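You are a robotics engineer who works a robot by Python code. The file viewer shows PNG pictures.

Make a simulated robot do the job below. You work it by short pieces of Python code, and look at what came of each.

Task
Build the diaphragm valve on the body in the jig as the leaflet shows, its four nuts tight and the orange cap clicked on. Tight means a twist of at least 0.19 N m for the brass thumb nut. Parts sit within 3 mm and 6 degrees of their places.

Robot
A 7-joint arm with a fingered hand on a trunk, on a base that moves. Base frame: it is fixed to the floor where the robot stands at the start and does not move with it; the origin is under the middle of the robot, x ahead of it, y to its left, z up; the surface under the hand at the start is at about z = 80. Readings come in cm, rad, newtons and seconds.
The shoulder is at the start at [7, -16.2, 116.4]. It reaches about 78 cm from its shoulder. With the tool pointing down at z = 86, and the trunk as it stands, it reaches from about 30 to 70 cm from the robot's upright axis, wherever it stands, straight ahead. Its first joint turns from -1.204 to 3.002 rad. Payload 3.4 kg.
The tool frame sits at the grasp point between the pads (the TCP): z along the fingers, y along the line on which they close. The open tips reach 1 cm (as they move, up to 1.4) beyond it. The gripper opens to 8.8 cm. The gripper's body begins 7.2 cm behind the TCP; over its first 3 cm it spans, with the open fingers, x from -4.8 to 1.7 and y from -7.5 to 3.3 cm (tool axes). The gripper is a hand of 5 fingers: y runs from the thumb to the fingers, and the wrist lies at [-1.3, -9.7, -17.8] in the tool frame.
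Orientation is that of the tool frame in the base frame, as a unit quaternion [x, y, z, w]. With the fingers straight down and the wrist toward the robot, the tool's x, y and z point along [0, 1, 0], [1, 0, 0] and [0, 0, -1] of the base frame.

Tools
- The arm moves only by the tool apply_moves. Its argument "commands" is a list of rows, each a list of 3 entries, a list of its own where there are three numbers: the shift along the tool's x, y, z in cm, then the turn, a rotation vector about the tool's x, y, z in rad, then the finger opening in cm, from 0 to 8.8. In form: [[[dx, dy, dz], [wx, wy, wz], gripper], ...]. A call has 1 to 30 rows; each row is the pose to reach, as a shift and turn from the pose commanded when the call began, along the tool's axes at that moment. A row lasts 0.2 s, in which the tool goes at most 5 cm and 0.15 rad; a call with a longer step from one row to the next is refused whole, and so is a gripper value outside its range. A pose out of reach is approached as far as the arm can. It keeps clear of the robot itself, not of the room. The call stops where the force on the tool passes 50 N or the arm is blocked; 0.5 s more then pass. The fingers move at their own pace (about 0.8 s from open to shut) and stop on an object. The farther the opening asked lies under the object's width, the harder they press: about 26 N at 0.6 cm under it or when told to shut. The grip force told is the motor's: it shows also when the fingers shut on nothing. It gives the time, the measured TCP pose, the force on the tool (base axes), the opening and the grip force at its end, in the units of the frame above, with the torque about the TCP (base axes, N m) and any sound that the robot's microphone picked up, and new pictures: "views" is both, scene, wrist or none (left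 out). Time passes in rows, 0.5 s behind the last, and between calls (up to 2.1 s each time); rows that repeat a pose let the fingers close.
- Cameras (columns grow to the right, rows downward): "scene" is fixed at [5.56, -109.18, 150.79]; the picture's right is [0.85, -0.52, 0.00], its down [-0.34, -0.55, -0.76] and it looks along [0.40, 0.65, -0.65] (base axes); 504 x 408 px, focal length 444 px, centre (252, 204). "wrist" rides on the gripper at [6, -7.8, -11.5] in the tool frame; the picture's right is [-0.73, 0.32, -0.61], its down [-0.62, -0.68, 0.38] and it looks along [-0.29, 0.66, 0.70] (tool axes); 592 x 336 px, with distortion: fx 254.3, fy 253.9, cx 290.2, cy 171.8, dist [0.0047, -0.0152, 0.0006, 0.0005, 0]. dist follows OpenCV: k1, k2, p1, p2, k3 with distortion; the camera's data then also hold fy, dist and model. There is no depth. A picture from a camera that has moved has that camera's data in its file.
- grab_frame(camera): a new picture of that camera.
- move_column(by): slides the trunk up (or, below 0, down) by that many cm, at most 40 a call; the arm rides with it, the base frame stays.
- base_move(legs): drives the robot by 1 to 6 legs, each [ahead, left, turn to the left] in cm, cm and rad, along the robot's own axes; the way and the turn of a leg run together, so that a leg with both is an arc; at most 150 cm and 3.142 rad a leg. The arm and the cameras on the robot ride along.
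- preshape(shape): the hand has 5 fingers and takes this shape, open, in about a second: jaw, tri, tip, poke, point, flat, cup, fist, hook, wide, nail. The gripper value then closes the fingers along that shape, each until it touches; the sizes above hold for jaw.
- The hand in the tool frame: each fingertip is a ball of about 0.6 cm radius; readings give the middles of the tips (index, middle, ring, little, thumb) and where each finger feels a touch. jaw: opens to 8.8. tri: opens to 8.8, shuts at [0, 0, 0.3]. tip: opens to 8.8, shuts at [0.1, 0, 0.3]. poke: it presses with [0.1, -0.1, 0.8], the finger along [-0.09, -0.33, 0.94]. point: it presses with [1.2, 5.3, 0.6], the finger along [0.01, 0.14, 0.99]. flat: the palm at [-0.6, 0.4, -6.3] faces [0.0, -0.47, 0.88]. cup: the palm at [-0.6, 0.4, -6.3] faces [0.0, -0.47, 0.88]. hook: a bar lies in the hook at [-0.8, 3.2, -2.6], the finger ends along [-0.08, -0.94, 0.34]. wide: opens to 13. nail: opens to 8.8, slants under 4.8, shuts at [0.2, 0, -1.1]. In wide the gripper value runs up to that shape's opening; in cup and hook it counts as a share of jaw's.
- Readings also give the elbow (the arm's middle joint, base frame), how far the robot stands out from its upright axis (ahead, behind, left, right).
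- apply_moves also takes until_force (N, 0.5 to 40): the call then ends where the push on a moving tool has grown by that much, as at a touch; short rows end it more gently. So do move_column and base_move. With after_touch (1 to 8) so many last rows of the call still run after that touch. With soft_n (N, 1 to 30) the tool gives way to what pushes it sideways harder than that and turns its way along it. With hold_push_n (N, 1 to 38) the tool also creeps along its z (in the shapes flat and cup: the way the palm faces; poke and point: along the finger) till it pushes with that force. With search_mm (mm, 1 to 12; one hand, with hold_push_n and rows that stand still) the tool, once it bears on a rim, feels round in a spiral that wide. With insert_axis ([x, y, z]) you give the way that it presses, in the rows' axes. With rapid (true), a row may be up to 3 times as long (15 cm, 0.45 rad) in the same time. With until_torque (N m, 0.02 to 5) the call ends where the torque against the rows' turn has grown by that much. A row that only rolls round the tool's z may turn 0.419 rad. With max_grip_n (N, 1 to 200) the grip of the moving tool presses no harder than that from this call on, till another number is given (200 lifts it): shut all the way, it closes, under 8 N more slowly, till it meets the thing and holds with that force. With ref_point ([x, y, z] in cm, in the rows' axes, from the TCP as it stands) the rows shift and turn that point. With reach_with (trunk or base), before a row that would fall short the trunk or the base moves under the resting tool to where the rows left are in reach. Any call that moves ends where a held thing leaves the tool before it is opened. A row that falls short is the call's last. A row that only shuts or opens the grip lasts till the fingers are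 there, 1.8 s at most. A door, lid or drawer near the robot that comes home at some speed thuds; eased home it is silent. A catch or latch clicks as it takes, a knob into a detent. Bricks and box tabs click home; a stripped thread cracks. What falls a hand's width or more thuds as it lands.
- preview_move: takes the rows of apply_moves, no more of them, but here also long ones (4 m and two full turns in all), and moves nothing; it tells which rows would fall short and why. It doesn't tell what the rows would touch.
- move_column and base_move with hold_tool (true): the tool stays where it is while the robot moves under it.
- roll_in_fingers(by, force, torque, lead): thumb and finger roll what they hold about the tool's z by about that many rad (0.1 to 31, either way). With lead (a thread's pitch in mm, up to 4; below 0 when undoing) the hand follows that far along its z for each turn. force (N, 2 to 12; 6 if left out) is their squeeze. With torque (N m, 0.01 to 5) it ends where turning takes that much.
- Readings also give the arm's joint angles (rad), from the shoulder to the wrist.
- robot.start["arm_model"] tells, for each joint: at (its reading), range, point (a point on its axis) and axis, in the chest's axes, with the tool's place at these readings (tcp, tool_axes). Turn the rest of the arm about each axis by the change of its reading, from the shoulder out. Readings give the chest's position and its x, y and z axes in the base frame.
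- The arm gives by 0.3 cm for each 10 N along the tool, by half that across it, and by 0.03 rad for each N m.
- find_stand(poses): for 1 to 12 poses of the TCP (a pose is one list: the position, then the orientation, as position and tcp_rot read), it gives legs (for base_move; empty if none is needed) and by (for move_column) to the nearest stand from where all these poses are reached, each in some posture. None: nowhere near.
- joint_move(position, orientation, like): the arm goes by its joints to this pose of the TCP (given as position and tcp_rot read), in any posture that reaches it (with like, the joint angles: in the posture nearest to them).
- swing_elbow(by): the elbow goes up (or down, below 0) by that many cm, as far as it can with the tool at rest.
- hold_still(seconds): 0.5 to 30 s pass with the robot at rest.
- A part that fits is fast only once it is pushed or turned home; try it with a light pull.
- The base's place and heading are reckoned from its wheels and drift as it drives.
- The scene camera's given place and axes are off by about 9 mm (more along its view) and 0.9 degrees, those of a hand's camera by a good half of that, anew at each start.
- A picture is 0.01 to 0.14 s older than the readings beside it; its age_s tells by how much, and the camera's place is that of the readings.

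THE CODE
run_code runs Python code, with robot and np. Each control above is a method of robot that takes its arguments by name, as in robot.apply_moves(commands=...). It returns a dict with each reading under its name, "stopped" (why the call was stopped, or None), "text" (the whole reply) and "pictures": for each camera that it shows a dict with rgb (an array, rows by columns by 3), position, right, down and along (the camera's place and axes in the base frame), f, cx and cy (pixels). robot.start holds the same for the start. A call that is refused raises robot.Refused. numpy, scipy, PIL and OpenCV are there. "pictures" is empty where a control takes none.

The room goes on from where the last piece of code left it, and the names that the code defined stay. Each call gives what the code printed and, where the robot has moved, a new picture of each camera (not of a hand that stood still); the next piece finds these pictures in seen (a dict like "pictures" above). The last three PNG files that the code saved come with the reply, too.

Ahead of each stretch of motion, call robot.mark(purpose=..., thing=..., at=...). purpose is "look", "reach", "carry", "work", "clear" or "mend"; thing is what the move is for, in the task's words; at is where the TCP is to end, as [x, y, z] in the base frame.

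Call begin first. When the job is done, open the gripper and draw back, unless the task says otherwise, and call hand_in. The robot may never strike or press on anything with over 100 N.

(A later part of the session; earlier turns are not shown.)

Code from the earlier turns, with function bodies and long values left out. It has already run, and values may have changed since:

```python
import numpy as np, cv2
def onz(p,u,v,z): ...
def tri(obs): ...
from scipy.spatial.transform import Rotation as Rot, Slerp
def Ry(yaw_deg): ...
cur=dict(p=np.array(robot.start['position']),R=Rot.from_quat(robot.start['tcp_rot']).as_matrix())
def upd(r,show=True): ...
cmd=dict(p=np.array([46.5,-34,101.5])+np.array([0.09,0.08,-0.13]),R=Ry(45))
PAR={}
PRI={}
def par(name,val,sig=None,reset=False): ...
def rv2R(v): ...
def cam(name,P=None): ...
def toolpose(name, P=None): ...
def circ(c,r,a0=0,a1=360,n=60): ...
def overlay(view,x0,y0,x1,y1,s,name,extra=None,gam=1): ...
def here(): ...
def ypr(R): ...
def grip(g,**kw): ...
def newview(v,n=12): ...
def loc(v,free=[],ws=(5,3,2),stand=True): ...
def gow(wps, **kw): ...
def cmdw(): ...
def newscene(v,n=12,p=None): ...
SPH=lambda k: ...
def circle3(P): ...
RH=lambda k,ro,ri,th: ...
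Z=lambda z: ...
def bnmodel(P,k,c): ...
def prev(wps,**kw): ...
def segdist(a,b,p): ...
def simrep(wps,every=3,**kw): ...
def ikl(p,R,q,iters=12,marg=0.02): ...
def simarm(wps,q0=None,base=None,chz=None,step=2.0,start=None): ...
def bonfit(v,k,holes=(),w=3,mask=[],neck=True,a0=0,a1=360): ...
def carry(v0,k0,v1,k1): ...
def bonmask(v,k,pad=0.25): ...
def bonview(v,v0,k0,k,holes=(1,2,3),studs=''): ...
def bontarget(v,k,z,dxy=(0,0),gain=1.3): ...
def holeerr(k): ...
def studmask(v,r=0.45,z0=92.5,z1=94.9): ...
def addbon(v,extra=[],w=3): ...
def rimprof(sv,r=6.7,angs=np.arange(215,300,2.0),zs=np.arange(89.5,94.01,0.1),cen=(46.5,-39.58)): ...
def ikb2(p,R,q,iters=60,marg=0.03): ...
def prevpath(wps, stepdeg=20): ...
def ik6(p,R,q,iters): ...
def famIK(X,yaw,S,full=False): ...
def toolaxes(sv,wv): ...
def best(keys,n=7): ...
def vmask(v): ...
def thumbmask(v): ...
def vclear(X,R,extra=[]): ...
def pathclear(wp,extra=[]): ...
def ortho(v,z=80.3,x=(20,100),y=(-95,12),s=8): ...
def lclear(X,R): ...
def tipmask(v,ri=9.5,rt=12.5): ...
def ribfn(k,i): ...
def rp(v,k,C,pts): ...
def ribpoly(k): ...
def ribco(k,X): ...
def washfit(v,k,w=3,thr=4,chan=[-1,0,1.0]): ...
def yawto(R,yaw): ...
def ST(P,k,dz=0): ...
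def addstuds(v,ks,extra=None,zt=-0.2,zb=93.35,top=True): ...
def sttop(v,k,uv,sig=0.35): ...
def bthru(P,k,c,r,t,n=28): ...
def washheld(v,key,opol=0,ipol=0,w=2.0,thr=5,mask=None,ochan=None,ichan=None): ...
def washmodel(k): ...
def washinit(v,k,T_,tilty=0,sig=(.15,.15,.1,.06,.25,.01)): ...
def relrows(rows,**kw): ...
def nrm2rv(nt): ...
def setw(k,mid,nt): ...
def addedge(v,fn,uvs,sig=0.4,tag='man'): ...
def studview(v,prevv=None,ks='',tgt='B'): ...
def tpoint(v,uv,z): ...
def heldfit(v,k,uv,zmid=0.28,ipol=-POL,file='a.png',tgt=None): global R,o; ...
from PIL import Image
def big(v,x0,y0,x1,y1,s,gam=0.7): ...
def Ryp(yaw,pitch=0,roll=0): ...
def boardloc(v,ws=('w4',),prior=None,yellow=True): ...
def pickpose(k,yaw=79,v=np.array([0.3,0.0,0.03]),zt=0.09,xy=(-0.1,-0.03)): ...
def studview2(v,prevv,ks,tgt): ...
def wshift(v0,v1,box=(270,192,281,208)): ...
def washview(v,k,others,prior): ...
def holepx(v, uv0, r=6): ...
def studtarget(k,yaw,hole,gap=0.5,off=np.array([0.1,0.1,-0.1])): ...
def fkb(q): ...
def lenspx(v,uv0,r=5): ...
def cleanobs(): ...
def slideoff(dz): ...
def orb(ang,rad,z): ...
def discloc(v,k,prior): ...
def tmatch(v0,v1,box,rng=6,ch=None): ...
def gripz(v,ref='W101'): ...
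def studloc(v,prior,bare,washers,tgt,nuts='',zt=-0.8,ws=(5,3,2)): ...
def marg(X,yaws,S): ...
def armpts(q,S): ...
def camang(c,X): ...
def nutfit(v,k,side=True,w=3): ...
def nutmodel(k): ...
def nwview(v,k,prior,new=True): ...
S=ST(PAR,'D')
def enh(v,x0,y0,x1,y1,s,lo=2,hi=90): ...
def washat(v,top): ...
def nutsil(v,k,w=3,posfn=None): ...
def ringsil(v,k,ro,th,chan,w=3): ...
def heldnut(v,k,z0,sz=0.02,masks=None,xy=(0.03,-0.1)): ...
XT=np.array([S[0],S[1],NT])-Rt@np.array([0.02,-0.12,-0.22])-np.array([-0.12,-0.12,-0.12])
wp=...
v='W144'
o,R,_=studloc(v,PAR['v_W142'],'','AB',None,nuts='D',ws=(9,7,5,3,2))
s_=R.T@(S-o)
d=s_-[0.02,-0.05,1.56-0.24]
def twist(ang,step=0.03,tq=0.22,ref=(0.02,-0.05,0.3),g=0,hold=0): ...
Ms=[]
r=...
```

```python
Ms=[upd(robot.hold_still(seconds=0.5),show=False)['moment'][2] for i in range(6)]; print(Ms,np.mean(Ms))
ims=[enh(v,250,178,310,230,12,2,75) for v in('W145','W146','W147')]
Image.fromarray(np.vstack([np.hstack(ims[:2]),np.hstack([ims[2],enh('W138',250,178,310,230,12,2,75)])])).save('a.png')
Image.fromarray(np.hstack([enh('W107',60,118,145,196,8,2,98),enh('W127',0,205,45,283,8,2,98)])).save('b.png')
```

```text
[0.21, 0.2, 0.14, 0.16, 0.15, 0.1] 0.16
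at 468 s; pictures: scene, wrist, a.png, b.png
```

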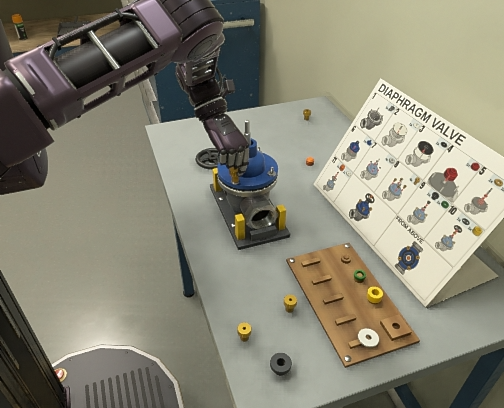

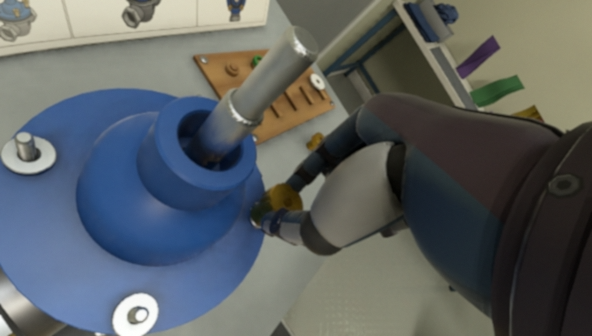

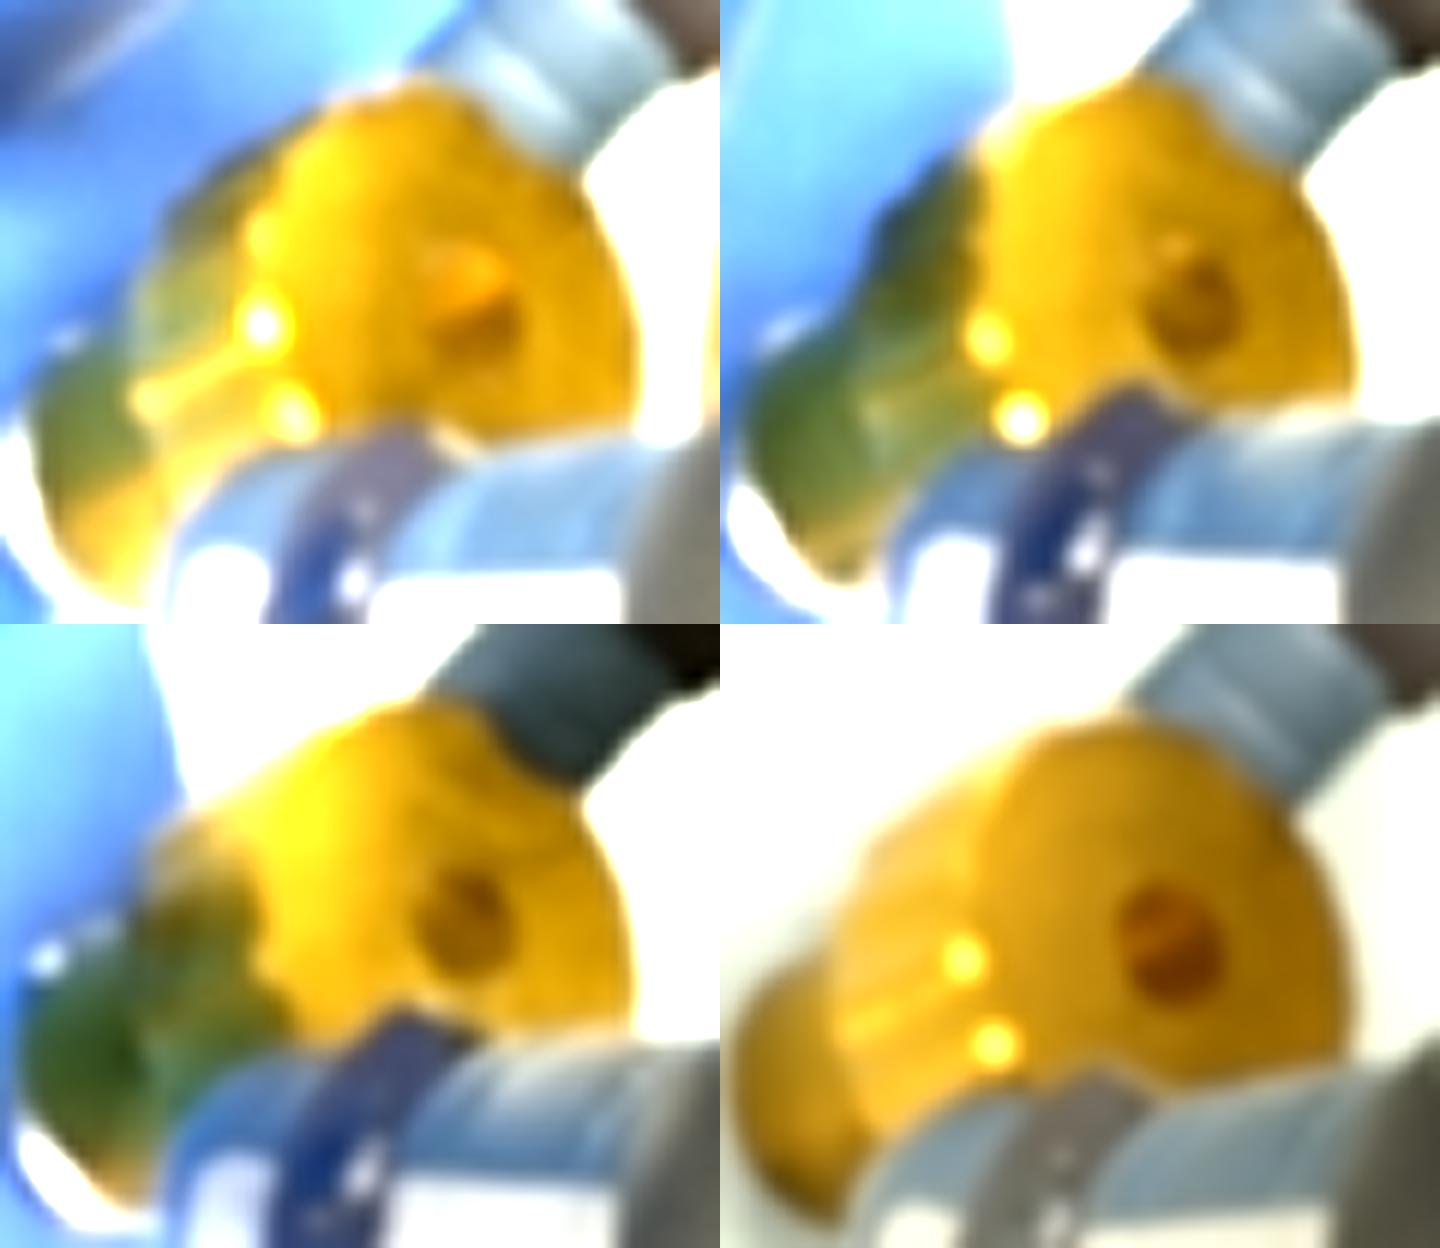

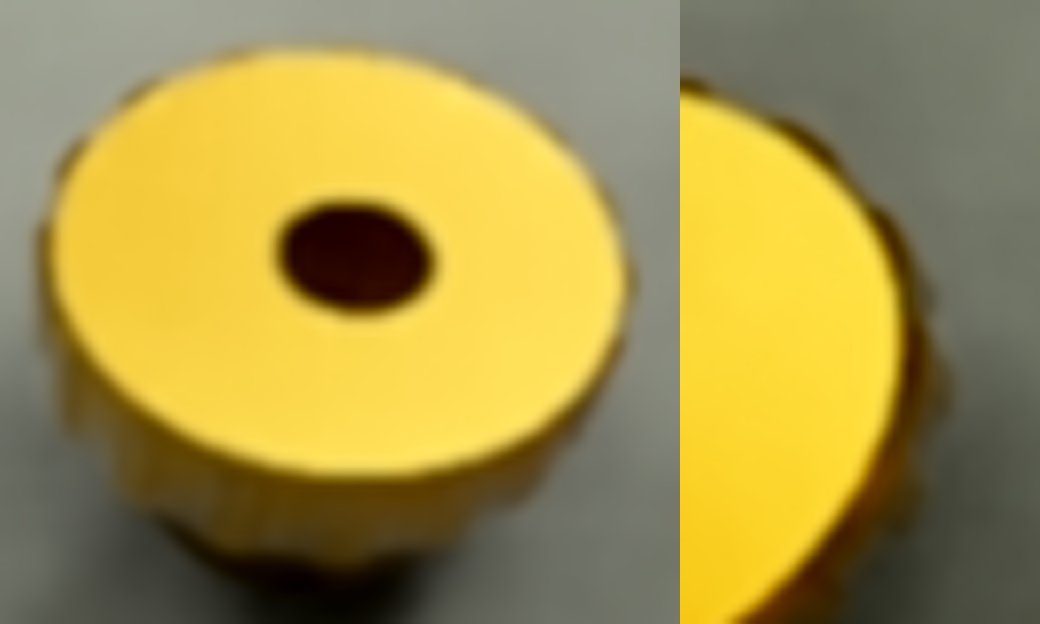

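```python
def regrip(ang,ref=(0.02,-0.05,0.3),g=3.2):
    n=int(np.ceil(ang/0.2))
    rows=[[[0,0,0],[0,0,0],g]]+[[[0,0,0],[0,0,float(-ang*(i+1)/n)],g] for i in range(n)]
    r=upd(robot.apply_moves(commands=rows,ref_point=[float(x) for x in ref])); cmd['R']=cmd['R']@rv2R([0,0,-ang]); cmd['p'],_=here(); cur['g']=g
    return r
r=regrip(0.8)
r=grip(0)
newview('W148',16)
Ms=[]
r=twist(0.3,0.05,0.3); Ms.append(r['moment'][2])
newview('W149',16)
for i in range(3):
    if r['stopped'] or Ms[-1]>=0.27: break
    r=twist(0.15,0.05,0.12); Ms.append(r['moment'][2])
print(Ms)
newview('W150',16)
Image.fromarray(np.hstack([enh(v,250,178,305,230,9,2,80) for v in('W148','W149','W150')])).save('a.png')
```

```text
t 470.2 p [41.63, -42.82, 96.08] ypr [-33.79   0.16  -0.05] F [-0.4, -0.6, 0.1] M [-0.03, -0.01, 0.0] g 3.45 0.1 stop None
    joints allow a turn about the tool's z of : [1.047, -1.745]
t 472.1 p [41.62, -42.83, 96.11] ypr [-34.05   0.15  -0.05] F [0.7, -0.2, 1.3] M [0.01, -0.05, -0.01] g 1.61 25.8 stop None
    mean force : [0.25, 0.12, 0.11]
    touch : [[0.01, 1.21, 0.29], None, None, None, [-0.01, -1.12, 0.16]]
    joints allow a turn about the tool's z of : [1.047, -1.745]
t 473.7 p [41.7, -42.72, 96.05] ypr [-50.85   0.     0.  ] F [2.2, 1.8, -0.6] M [-0.02, -0.04, 0.09] g 1.59 25.9 stop None
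    touch : [[0.11, 1.14, 0.29], None, None, None, [-0.32, -1.14, 0.24]]
    joints allow a turn about the tool's z of : [0.698, -3.491]
t 474.9 p [41.71, -42.76, 96.07] ypr [-57.12   0.08   0.14] F [2.3, 1.1, 0.1] M [0.0, -0.05, 0.25] g 1.58 25.9 stop stopped in row 3: the torque grew by the amount asked; the commanded pose is now the measured one
    touch : [[0.0, 1.13, 0.4], None, None, None, [-0.28, -1.17, 0.12]]
    joints allow a turn about the tool's z of : [0.524, -3.665]
    stopped in row 3 : the torque grew by the amount asked; the commanded pose is now the measured one
[0.09, 0.25]
at 475 s; pictures: scene, wrist, a.png
```

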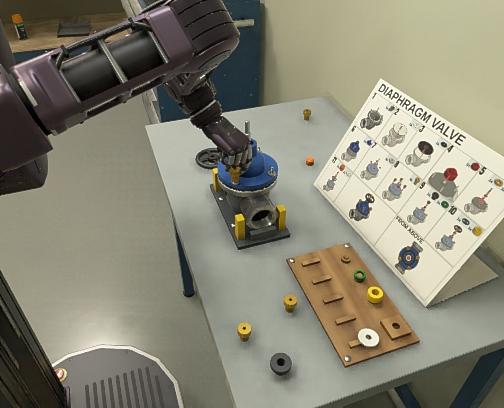

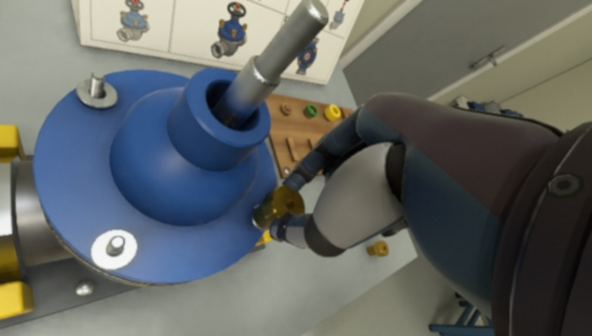

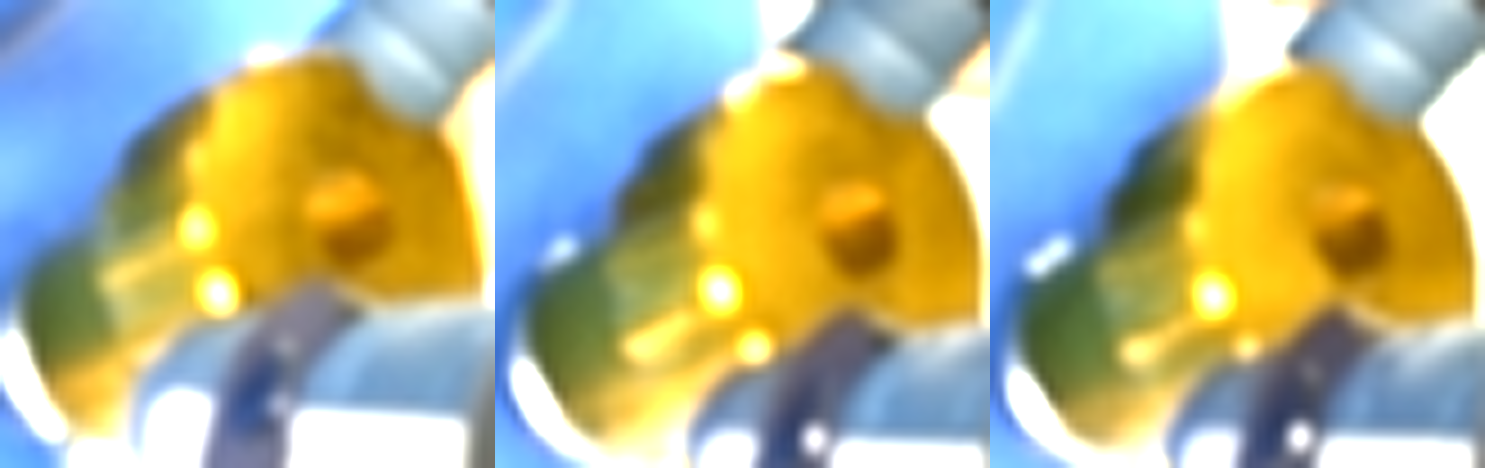

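```python
X=cmdw()[0]; robot.mark(purpose='clear',thing='brass thumb nut',at=[float(X[0]),float(X[1]),float(X[2]+3)])
r=grip(3.6)
pc,Rc_=cmdw(); print(ypr(Rc_))
Rn_=Ry(55); Xn=PAR['n2']-Rn_@np.array([0.04,-0.1,-0.15])-np.array([0.1,0,0.05])
wp=[(pc+[-0.3,-0.3,2.4],Ry(-54),3.8),(np.array([37.5,-49,99.]),Ry(-25),4.2),(np.array([37.5,-60,92.]),Ry(25),4.2),(Xn+[0,0.3,3.5],Rn_,4.2),(Xn+[0,0,1.2],Rn_,4.2)]
pathclear(wp); print(prev(wp+[(Xn,Rn_,3)])[:500].split('fingertips')[0])
robot.mark(purpose='reach',thing='brass thumb nut',at=[float(x) for x in Xn])
r=gow(wp,v=3.6,w=0.135)
def nutview(v,k,prior,others=(),rings=True,free=False):
    newview(v,24)
    PRI['v_'+v]=(np.array(prior,float),np.array([.2,.2,.12,.002,.002,.002])); PAR['v_'+v][:]=PRI['v_'+v][0]
    nutsil(v,k)
    for q in others: nutsil(v,q)
    if rings: ringsil(v,'yellow',PAR['yellowd'][0],1,[.5,.5,-1]); ringsil(v,'green',PAR['greend'][0],1,[-1,1,0])
    loc(v,stand=False,ws=(7,5,3,2)); o,R=toolpose(v); t=R.T@(PAR[k][:3]-o); print('nut top in tool',t.round(2),ypr(R),'by reading',round(cur['p'][2]-83.24,2)); return o,R,t
o,R,t=nutview('W151','n2',[0.1,0,0.05,0,0.002,0.003],rings=False)
overlay('W151',200,130,400,300,5,'a.png',extra=nutmodel('n2'))
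```

```text
t 476.4 p [41.61, -42.82, 96.22] ypr [-57.48   0.19   0.17] F [-0.6, 0.4, 0.1] M [0.0, -0.02, 0.0] g 3.71 0.1 stop None
    mean force : [0.57, 0.35, -0.45]
    joints allow a turn about the tool's z of : [0.524, -3.665]
[-57.25   0.     0.  ]
clear [(1.9, 5), (3.3, 5), (8.3, 5), (11.8, 7), (17.9, 7)] elbow 35.0 fore 15.8
would fall short: row 4 (row 4: joint 3 at its end (1 is at the shoulder); short by 4.1 cm and 0.227 rad; another posture of the arm reaches the last pose; with reach_with the robot looks for a place from which the rows are in reach)

Traceback (most recent call last):
  File "code266", line 8, in <module>
    r=gow(wp,v=3.6,w=0.135)
  File "code43", line 7, in gow
    return go(out,**kw)
  File "code15", line 30, in go
    if 'fall short' in t and 'reach_with' not in kw: raise RuntimeError(t)
                                                     ^^^^^^^^^^^^^^^^^^^^^
RuntimeError: would fall short: row 15 (row 15: joint 3 at its end (1 is at the shoulder); short by 2.4 cm and 0.122 rad; another posture of the arm reaches the last pose; with reach_with the robot looks for a place from which the rows are in reach)
fingertips at the last pose, as now bent (base frame): [[40.1, -66.4, 84.0], [39.1, -69.0, 88.3], [40.1, -70.1, 89.0], [40.8, -70.7, 89.5], [37.3, -70.4, 84.0]]
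at 477 s; pictures: scene, wrist
```

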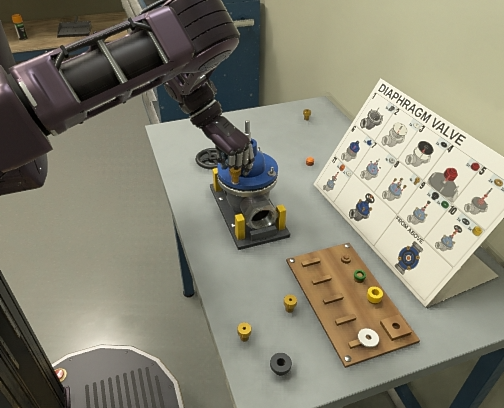

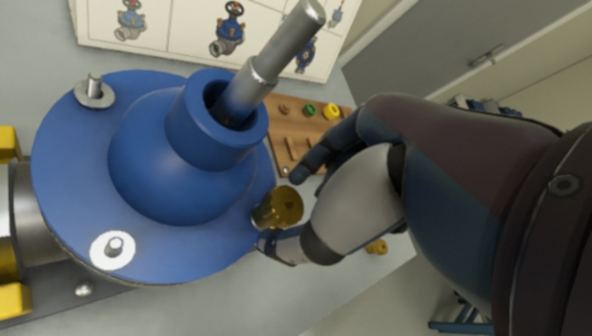

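```python
pc,Rc_=cmdw(); SC=ST(PAR,'C')
def fine(wp,deg=12,cm=5):
    p0,Ra=cmdw(); out=[]
    for X,Rb,g in wp:
        X=np.array(X,float); rv=Rot.from_matrix(Ra.T@Rb).as_rotvec(); n=max(int(np.ceil(np.degrees(np.linalg.norm(rv))/deg)),1)
        for s in np.arange(1,n+1)/n: out.append((p0+s*(X-p0),Ra@rv2R(s*rv),g))
        p0,Ra=X,Rb
    return out
for yp in (-30,0,20,40):
  for yc in (55,45):
    Rn_=Ry(yp); Xn=PAR['n2']+[0,0,-0.15]; XC=SC+[0,0,3.3]
    wp=[(pc+[-0.3,-0.3,2.4],Ry(-54),3.8),(np.array([37.5,-49,99.]),Ry(-45+0.15*(yp+45)),4.2),(Xn+[0,0.3,3.5],Rn_,4.2),(Xn,Rn_,4.2),(Xn+[0,1,5],Rn_,4.2),(XC+[0.5,-3,2.5],Ry(yc),3),(XC,Ry(yc),3),(XC-[0,0,2],Ry(yc),3),(XC-[0,0,2],Ry(yc-45),3)]
    print(yp,yc,prev(fine(wp,20)).split('fingertips')[0][:200])
```

```text
-30 55 every row is in reach

-30 45 every row is in reach

0 55 every row is in reach

0 45 every row is in reach

20 55 every row is in reach

20 45 every row is in reach

40 55 would fall short: row 7 (row 7: joint 3 at its end (1 is at the shoulder); short by 0.6 cm and 0.035 rad; another posture of the arm reaches the last pose; with reach_with the robot looks for a place 
40 45 would fall short: row 7 (row 7: joint 3 at its end (1 is at the shoulder); short by 0.6 cm and 0.035 rad; another posture of the arm reaches the last pose; with reach_with the robot looks for a place
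at 478 s; pictures: scene, wrist
```

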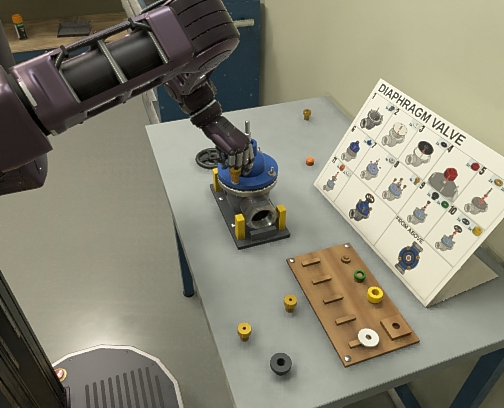

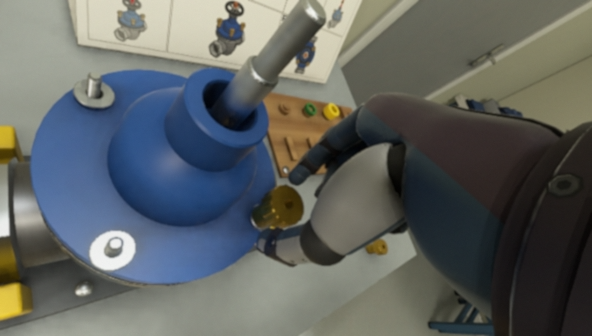

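```python
Rn_=Ry(0); Xn=PAR['n2']-Rn_@np.array([0.04,-0.1,-0.15])-np.array([0.1,-0.1,0.1])
wp=[(pc+[-0.3,-0.3,2.4],Ry(-54),3.8),(np.array([37.5,-49,99.]),Ry(-38),4.2),(Xn+[0,1.5,5],Ry(-3),4.2),(Xn+[0,0,2.4],Rn_,4.2),(Xn+[0,0,1.2],Rn_,4.2)]
pathclear(wp)
robot.mark(purpose='reach',thing='brass thumb nut',at=[float(x) for x in Xn])
r=gow(wp,v=3.6,w=0.135)
def nutview(v,k,prior,others=(),rings=True,free=False):
    newview(v,24)
    PRI['v_'+v]=(np.array(prior,float),np.array([.2,.2,.12,.002,.002,.002])); PAR['v_'+v][:]=PRI['v_'+v][0]
    nutsil(v,k)
    for q in others: nutsil(v,q)
    if rings: ringsil(v,'yellow',PAR['yellowd'][0],1,[.5,.5,-1]); ringsil(v,'green',PAR['greend'][0],1,[-1,1,0])
    loc(v,stand=False,ws=(7,5,3,2)); o,R=toolpose(v); t=R.T@(PAR[k][:3]-o); print('nut top in tool',t.round(2),ypr(R),'by reading',round(cur['p'][2]-83.24,2)); return o,R,t
o,R,t=nutview('W151','n2',[0.1,-0.1,0.1,0,0.004,0.003],rings=False)
overlay('W151',150,60,450,336,3,'a.png',extra=nutmodel('n2')+[ribpoly(k) for k in (1,2,3,4)])
```

```text
clear [(1.9, 5), (3.3, 5), (8.5, 5), (18.1, 18), (18.9, 18)] elbow 35.0 fore 15.8
t 481.6 p [38.77, -68.4, 84.27] ypr [-0.49  0.    0.  ] F [-0.2, -0.3, -0.8] M [-0.01, 0.03, 0.0] g 4.1 0.2 stop None
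    joints allow a turn about the tool's z of : [2.443, -2.618]
fit: n 62 median|r| 0.17
fit: n 60 median|r| 0.241
fit: n 60 median|r| 0.236
fit: n 60 median|r| 0.236
v_W151 [ 0.3261 -0.0089  0.064  -0.0008  0.0021  0.0032] +- [0.041 0.034 0.034 0.002 0.002 0.002]
nut top in tool [-0.09 -0.02  1.15] [-0.4   0.02 -0.1 ] by reading 1.03
at 482 s; pictures: scene, wrist, a.png
```

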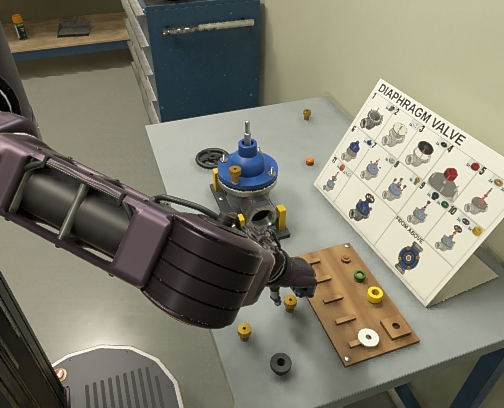

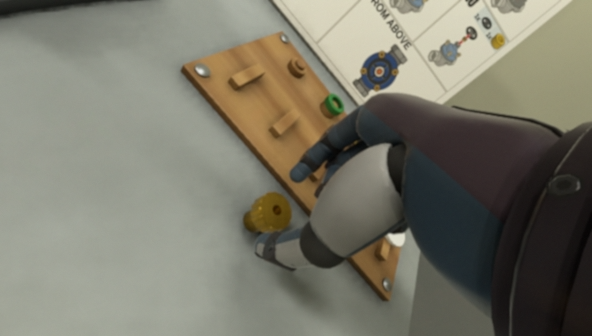

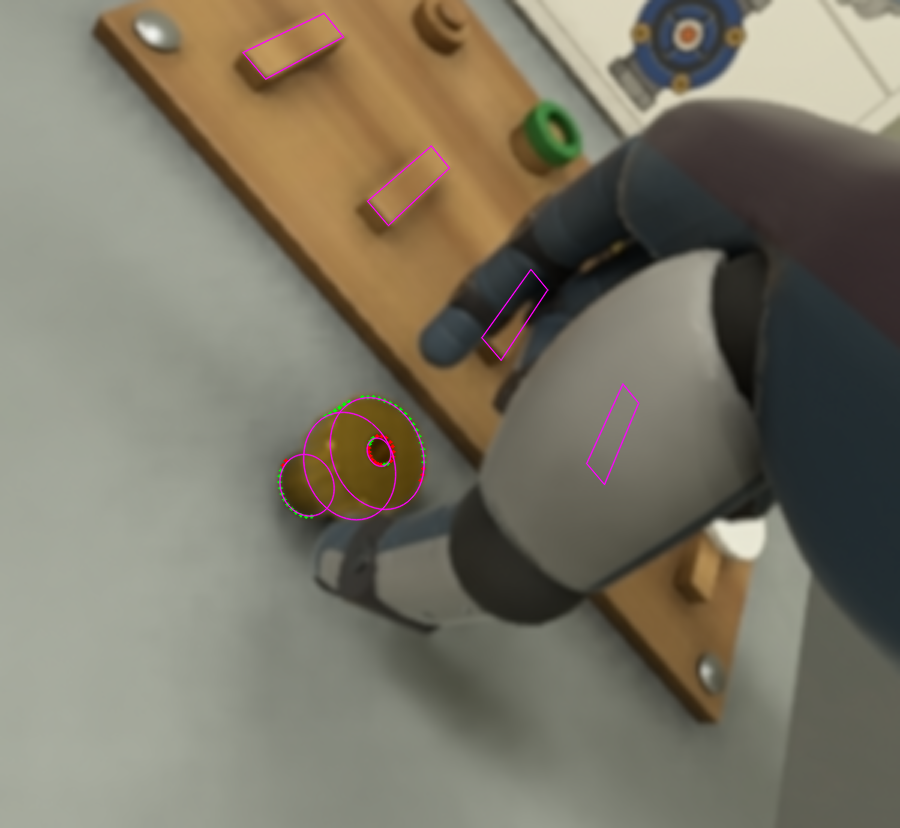

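```python
def nutgrab(k,t,v0,v1):
    d=t-[0.03,-0.08,-0.14]
    r=relrows([[[float(d[0]),float(d[1]),float(d[2]*f)],[0,0,0],g] for f,g in ((0.45,3.8),(0.83,3.4),(1,3.2))])
    r=grip(0,max_grip_n=6)
    newview(v1,24); PAR['v_'+v1][:]=PAR['v_'+v0]
    tt=heldnut(v1,'h'+k,-0.14,0.1); print('held',tt.round(2),r['fingertips'][0],r['fingertips'][4]); return r,tt
r,tt=nutgrab('n2',t,'W151','W152')
overlay('W152',235,170,315,240,10,'a.png',extra=nutmodel('hn2'),gam=0.7)
RC_=Ry(55); S=ST(PAR,'C')
XC=S-RC_@np.array([tt[0],tt[1],tt[2]+2.92+0.6])-np.array([0.05,-0.1,-0.05])
if 1.4<r['grip_width']<2.3 and abs(tt[0])<0.2 and -0.35<tt[2]<0.05:
    pc=cmdw()[0]
    wp=[(pc+[0,0,2],Ry(0),0),(pc+[2.5,5,10],Ry(15),0),(XC+[0.3,-5,2.5],Ry(48),0),(XC+[0.1,-0.5,1.6],RC_,0),(XC+[0,0,0.6],RC_,0),(XC,RC_,0)]
    pathclear(wp)
    robot.mark(purpose='carry',thing='brass thumb nut',at=[float(x) for x in XC-[0,0,1.6]])
    r=gow(wp,v=3.2)
    v='W153'; newview(v,32)
    overlay(v,0,0,340,336,3,'b.png',extra=[circ(ST(PAR,k),0.21,0,359) for k in 'ABC']+nutmodel('nD'))
```

```text
t 482.7 p [38.82, -68.51, 82.91] ypr [-0.49  0.    0.  ] F [-0.6, 0.6, -0.7] M [-0.01, 0.01, 0.0] g 3.07 0.0 stop None
    joints allow a turn about the tool's z of : [2.443, -2.443]
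t 484.1 p [38.81, -68.5, 82.92] ypr [-0.49  0.    0.  ] F [-0.1, -0.4, 0.3] M [-0.01, -0.02, 0.0] g 1.77 5.9 stop None
    mean force : [0.04, -0.07, 0.2]
    touch : [[-0.04, 1.23, 0.44], None, None, None, [0.07, -1.31, 0.31]]
    joints allow a turn about the tool's z of : [2.443, -2.443]
fit: n 50 median|r| 0.274
fit: n 49 median|r| 0.256
fit: n 49 median|r| 0.258
held [ 0.08 -0.11 -0.23] [-0.02, 1.52, 0.4] [0.03, -1.73, 0.23]
clear [(18.9, 18), (15.0, 7), (7.0, 6), (3.2, 5), (2.6, 6), (2.4, 6)] elbow 41.2 fore 17.3
t 487.4 p [49.77, -44.48, 98.22] ypr [54.47 -0.07  0.14] F [-0.2, 0.1, -0.4] M [0.02, 0.01, -0.01] g 1.74 5.8 stop None
    touch : [[0.07, 1.24, 0.44], None, None, None, [0.03, -1.25, 0.34]]
    joints allow a turn about the tool's z of : [0.0, -1.047]
at 487 s; pictures: scene, wrist, a.png, b.png
```

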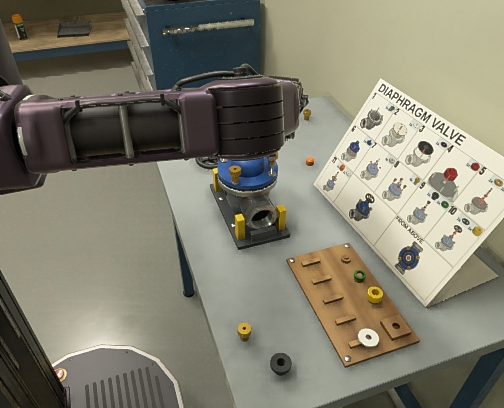

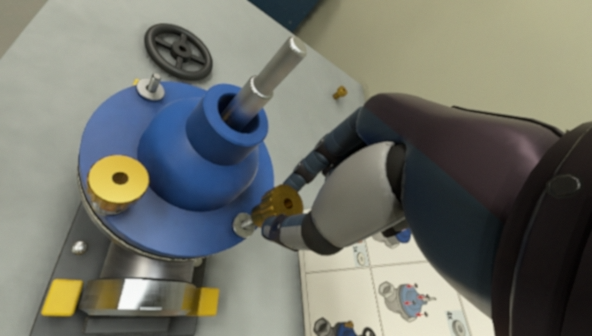

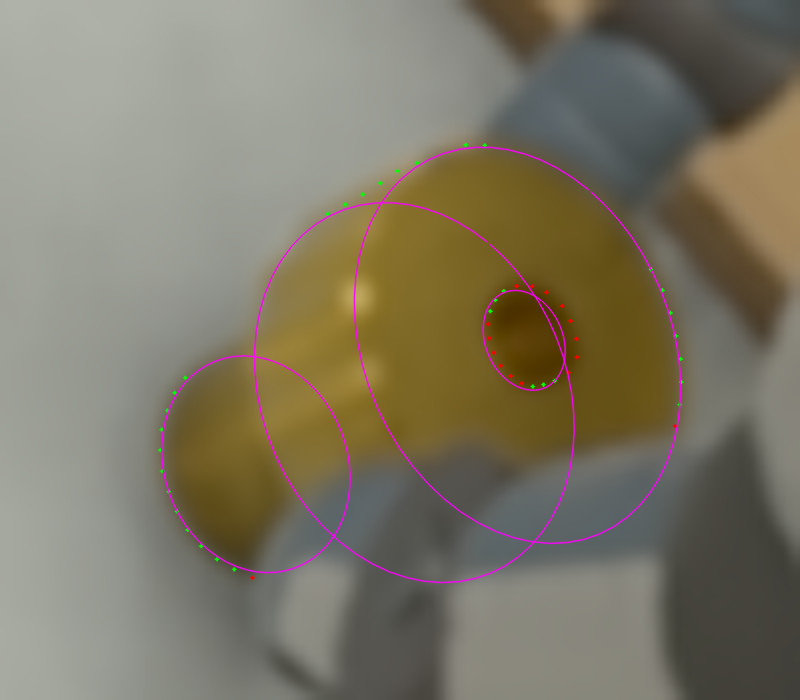

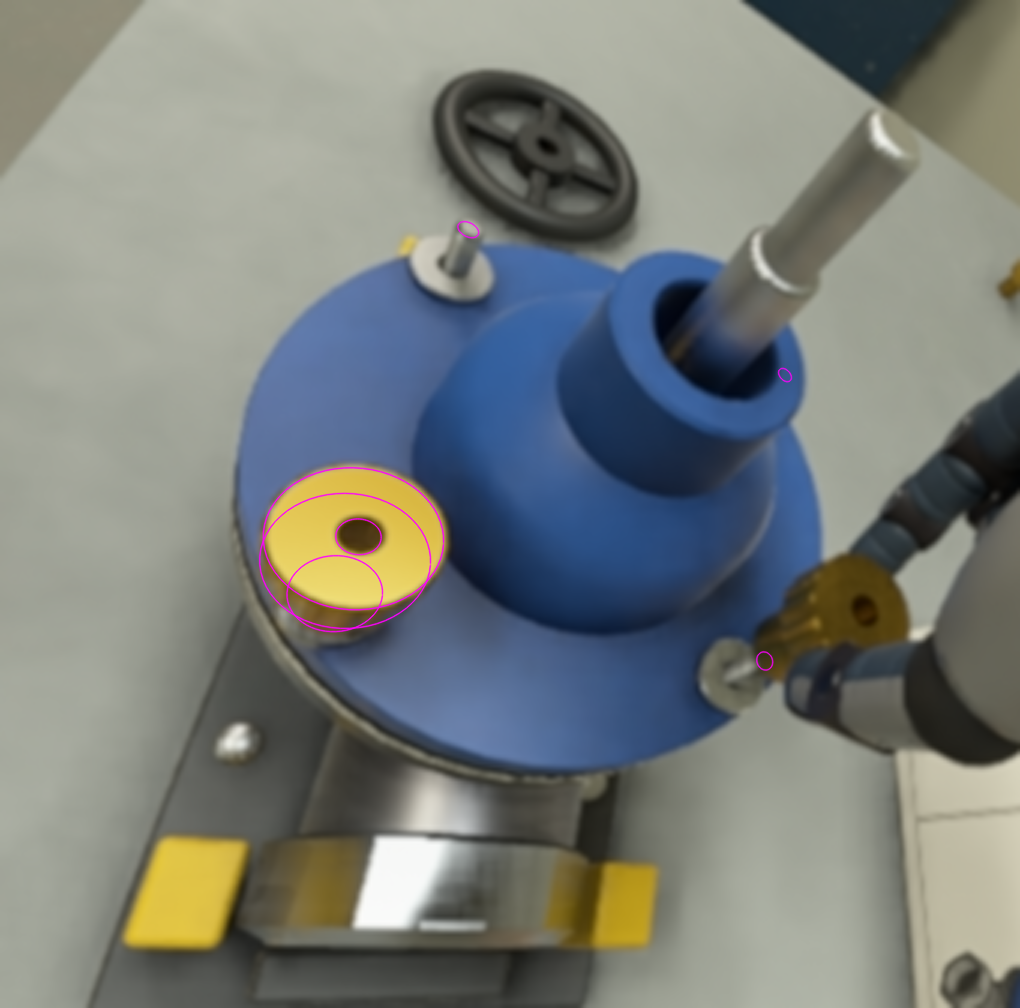

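```python
print(cur['r']['joint angles'],cur['r']['elbow'])
o,R,_=studloc(v,[0,0,0,0,0,0],'','A',None,nuts='D',ws=(7,5,3,2)); s_=R.T@(S-o); print(s_.round(2),ypr(R),tmatch('W152',v,(278,195,302,213),4))
t2=heldnut(v,'hn2b',tt[2],0.03,masks=[np.array([(259,232),(262,220),(280,213),(305,213),(305,250),(259,250)]),np.array([(282,186),(290,174),(305,180),(300,196),(291,188)])]); print(t2.round(2))
overlay(v,225,170,315,245,10,'a.png',extra=nutmodel('hn2b')+[circ(S,0.21,0,359),circ([S[0],S[1],93.38],0.876,0,359),circ([S[0],S[1],93.38],0.3,0,359)],gam=0.7)
print(robot.preview_move(commands=[[[0,0,1.9],[0,0,0],0]]+[[[0,0,1.9],[0,0,0.1*i],0] for i in range(1,10)])['text'][:300])
```

```text
[1.639, 0.312, -1.983, 1.445, 1.751, -0.546, -0.089] [27.97, -70.1, 125.39]
fit: n 94 median|r| 0.283
fit: n 97 median|r| 0.295
fit: n 95 median|r| 0.289
fit: n 94 median|r| 0.275
v_W153 [-0.0204  0.0126 -0.0284 -0.001  -0.0002 -0.0002] +- [0.021 0.02  0.014 0.001 0.001 0.002]
[-0.03 -0.09  3.55] [54.2  -0.14  0.05] (array([-1. ,  0.1]), 0.76)
fit: n 47 median|r| 0.472
fit: n 49 median|r| 0.439
fit: n 49 median|r| 0.46
[ 0.07 -0.12 -0.23]
every row is in reach
fingertips at the last pose, as now bent (base frame): [[51.2, -44.5, 95.9], [49.6, -45.3, 101.2], [49.4, -46.7, 101.8], [49.4, -47.7, 102.3], [48.0, -44.6, 96.0]]
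at 487 s; pictures: scene, wrist, a.png
```

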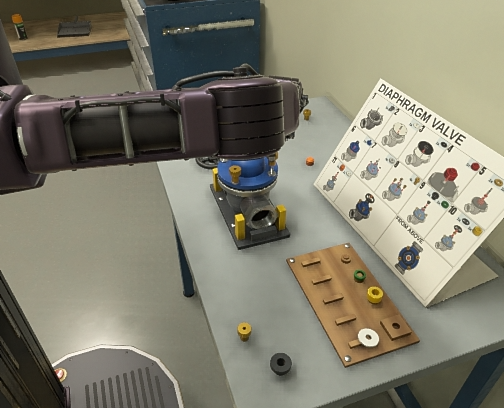

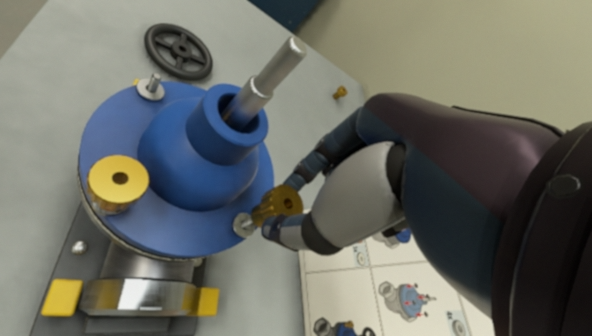

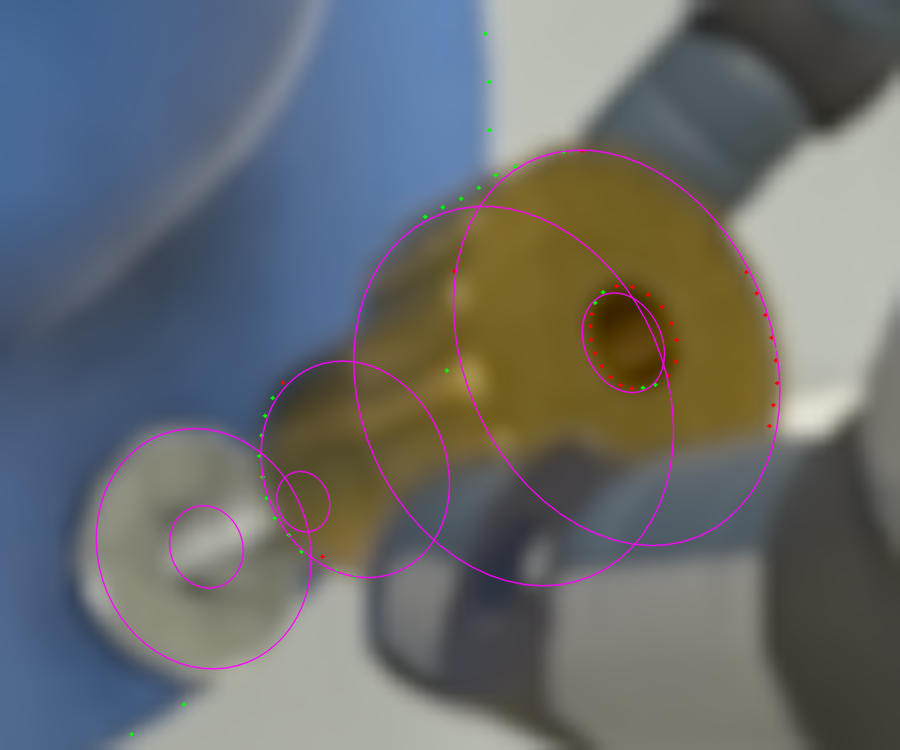

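```python
def nutdown(s_,tt):
    dx,dy=s_[:2]-(tt[:2]+[-0.01,-0.03]); gap=s_[2]-(tt[2]+2.92)
    zs=[gap*0.5,gap-0.12,gap+0.02,gap+0.18,gap+0.45,gap+0.75,gap+0.93,gap+1.03,gap+1.13,gap+1.23,gap+1.33]
    z0=cur['p'][2]
    r=relrows([[[float(dx),float(dy),float(z)],[0,0,0],0] for z in zs],until_force=2.5)
    print('sank past tip by',round(z0-cur['p'][2]-gap,2)); return r
r=nutdown(s_,t2)
v='W154'; newview(v,24)
o,R,_=studloc(v,PAR['v_W153'],'','A',None,nuts='D',ws=(7,5,3,2)); s_=R.T@(S-o); print(s_.round(2),ypr(R),tmatch('W153',v,(278,195,298,212),4))
Image.fromarray(np.hstack([big('W153',230,165,315,250,8),big(v,230,165,315,250,8)])).save('a.png')
```

```text
t 489.8 p [49.85, -44.54, 96.5] ypr [54.47 -0.25 -0.04] F [-0.5, -0.6, -0.3] M [-0.02, 0.02, 0.01] g 1.72 5.5 stop stopped in row 9: the force on the tool changed by as much as was asked; the commanded pose now lies on the row's line, as far along as the tool got
    touch : [[0.01, 1.02, 0.34], None, None, None, [0.04, -1.26, 0.23]]
    joints allow a turn about the tool's z of : [0.0, -1.047]
    stopped in row 9 : the force on the tool changed by as much as was asked; the commanded pose now lies on the row's line, as far along as the tool got
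sank past tip by 0.86
fit: n 86 median|r| 0.353
fit: n 86 median|r| 0.324
fit: n 84 median|r| 0.314
fit: n 81 median|r| 0.26
v_W154 [-0.034  -0.0504 -0.002  -0.0031 -0.0008 -0.0003] +- [0.02  0.019 0.013 0.001 0.001 0.002]
[ 0.11 -0.1   1.76] [54.1  -0.13  0.04] (array([-0.6,  0.1]), 0.99)
at 492 s; pictures: scene, wrist, a.png
```

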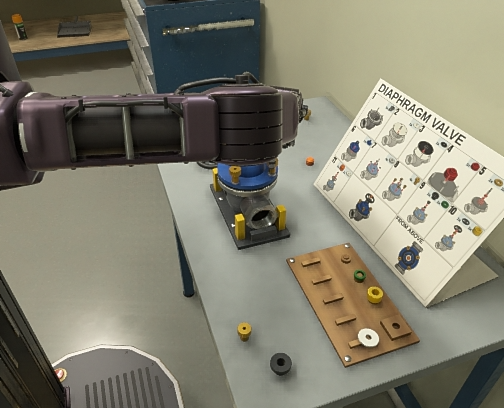

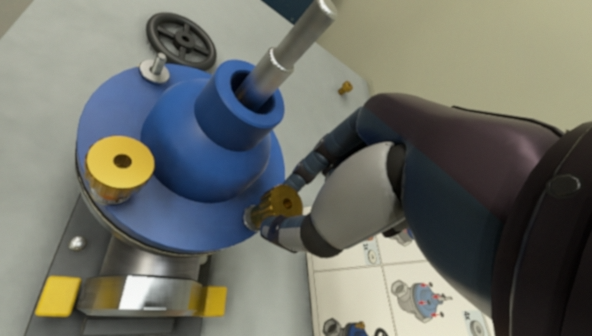

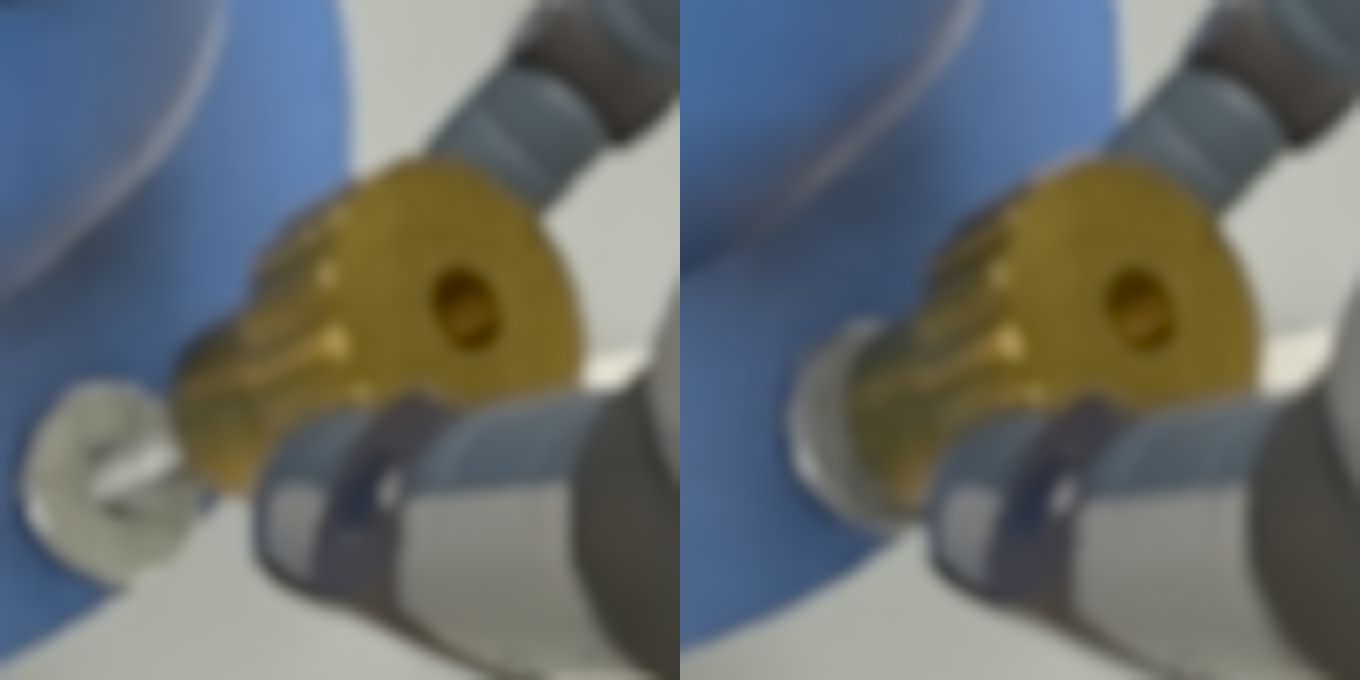

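```python
X=cmdw()[0]; robot.mark(purpose='work',thing='brass thumb nut',at=[float(X[0]),float(X[1]),float(X[2]-0.35)])
r=relrows([[[0,0,0],[0,0,0],0.0]]*3,hold_push_n=2,max_grip_n=12)
r=upd(robot.roll_in_fingers(by=20.5,force=12,lead=1.0)); print(r['text'][-200:])
cur['g']=r['grip_width']; cmd['p'],Rh_=here(); print(ypr(Rh_))
v='W155'; newview(v,24)
o,R,_=studloc(v,PAR['v_W154'],'','A',None,nuts='D',ws=(7,5,3,2)); s_=R.T@(S-o); print(s_.round(2),ypr(R))
par('nC',[S[0],S[1],96.3],[.02,.02,.3],reset=True)
overlay(v,230,165,315,250,8,'t.png',extra=nutmodel('nC'),gam=0.7)
Image.fromarray(np.hstack([big(v,230,165,315,250,8),np.array(Image.open('t.png'))])).save('t.png')
```

```text
t 492.6 p [50.02, -44.51, 96.5] ypr [54.47 -0.25 -0.04] F [-1.6, -0.7, 2.4] M [0.01, 0.03, -0.04] g 1.87 12.0 stop None
    mean force : [-1.09, -0.32, 0.38]
    touch : [[0.03, 1.09, 0.26], None, None, None, [0.28, -1.24, 0.15]]
    joints allow a turn about the tool's z of : [0.0, -1.047]
t 550.0 p [50.02, -44.44, 96.02] ypr [54.47 -0.25 -0.04] F [-0.4, -0.6, -0.3] M [-0.01, 0.02, -0.01] g 2.53 0.1 stop None
    fingers rolled : 20.543
    strokes : 29
tands out: [59.6, 26.1, 26.1, 30.2]
chest position: [-4.24, -40.49, 125.31]
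chest axes: [[0.9809, -0.1948, -0.0012], [0.1948, 0.9809, 0.001], [0.0009, -0.0012, 1.0]]
fingers rolled: 20.543
strokes: 29
[54.39 -0.2   0.17]
fit: n 86 median|r| 0.455
fit: n 84 median|r| 0.415
fit: n 80 median|r| 0.3
fit: n 79 median|r| 0.283
v_W155 [-0.1859 -0.0228 -0.04   -0.0034 -0.001   0.0002] +- [0.02  0.018 0.013 0.001 0.001 0.002]
[ 0.17 -0.11  1.3 ] [54.15 -0.08  0.01]
at 550 s; pictures: scene, wrist, t.png
```

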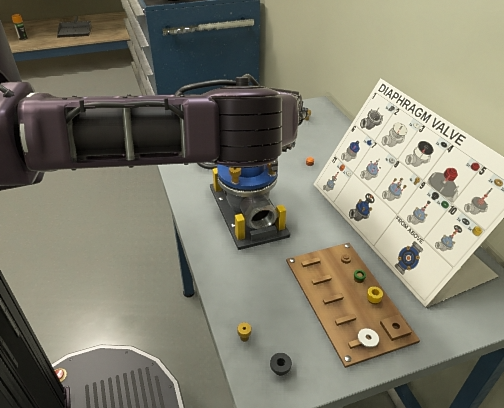

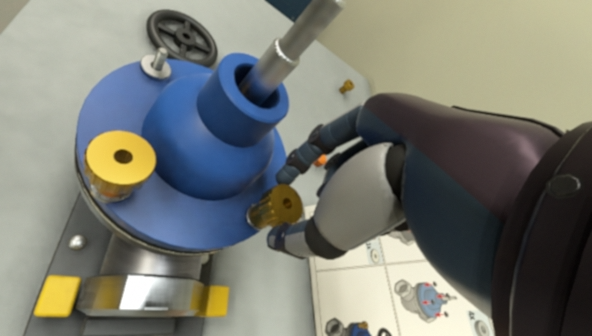

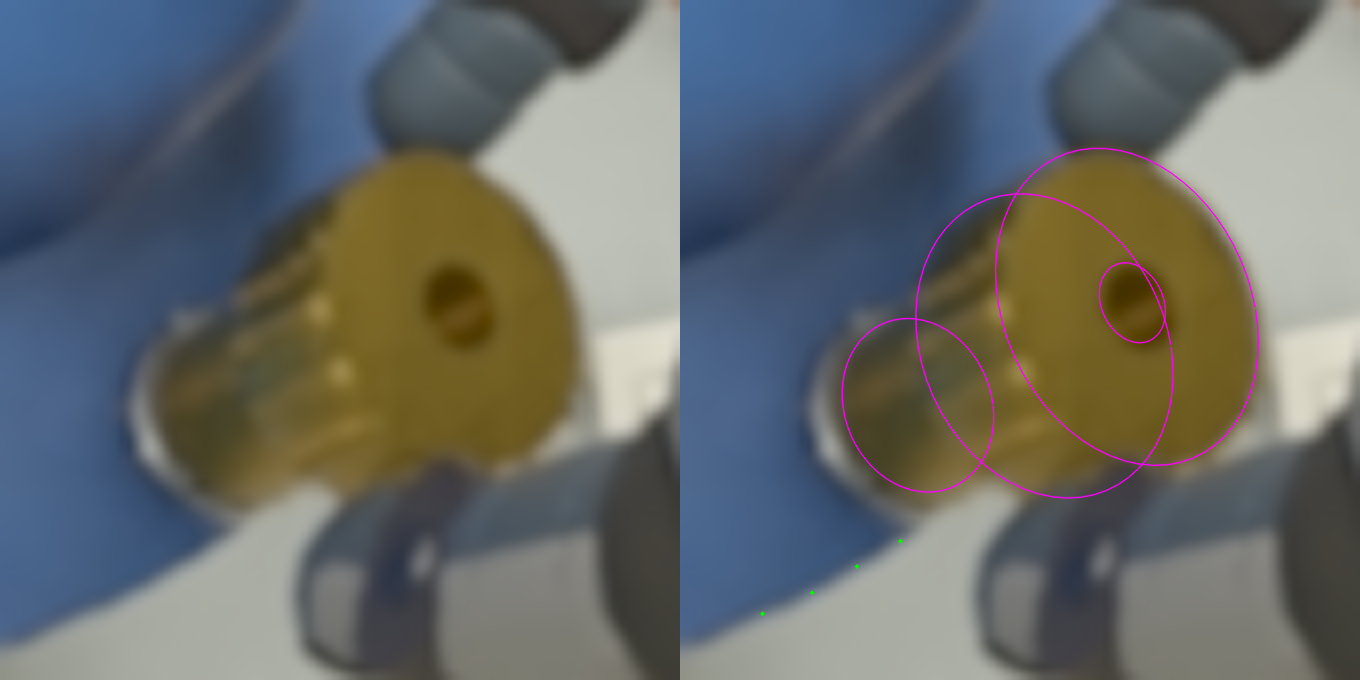

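```python
r=upd(robot.roll_in_fingers(by=4.3,force=12,lead=1.0)); print(r['text'][-250:])
cur['g']=r['grip_width']; cmd['p'],Rh_=here(); print(ypr(Rh_))
v='W156'; newview(v,24)
o,R,_=studloc(v,PAR['v_W155'],'','A',None,nuts='D',ws=(7,5,3,2)); s_=R.T@(S-o); print(s_.round(2),ypr(R))
```

```text
t 564.1 p [49.77, -44.5, 95.82] ypr [54.72 -0.29 -0.15] F [0.2, -1.3, -0.5] M [0.0, 0.01, -0.01] g 1.96 12.1 stop the arm has no room for the strokes
    mean force : [0.44, -1.1, -0.07]
    touch : [[0.14, 1.1, 0.28], None, None, None, [0.03, -1.15, 0.19]]
    fingers rolled : 0.873
    strokes : 2
202]
stands out: [59.4, 26.1, 26.1, 30.3]
chest position: [-4.19, -40.58, 125.25]
chest axes: [[0.9809, -0.1948, -0.0014], [0.1948, 0.9809, 0.0013], [0.0012, -0.0015, 1.0]]
fingers rolled: 0.873
strokes: 2
stopped: the arm has no room for the strokes
[54.7  -0.24 -0.11]
fit: n 85 median|r| 0.555
fit: n 86 median|r| 0.426
fit: n 83 median|r| 0.43
fit: n 82 median|r| 0.342
v_W156 [-0.0447 -0.1087  0.0243 -0.004  -0.0011  0.0003] +- [0.02  0.019 0.013 0.001 0.001 0.002]
[ 0.11 -0.05  1.22] [54.47 -0.1  -0.29]
at 564 s; pictures: scene, wrist
```

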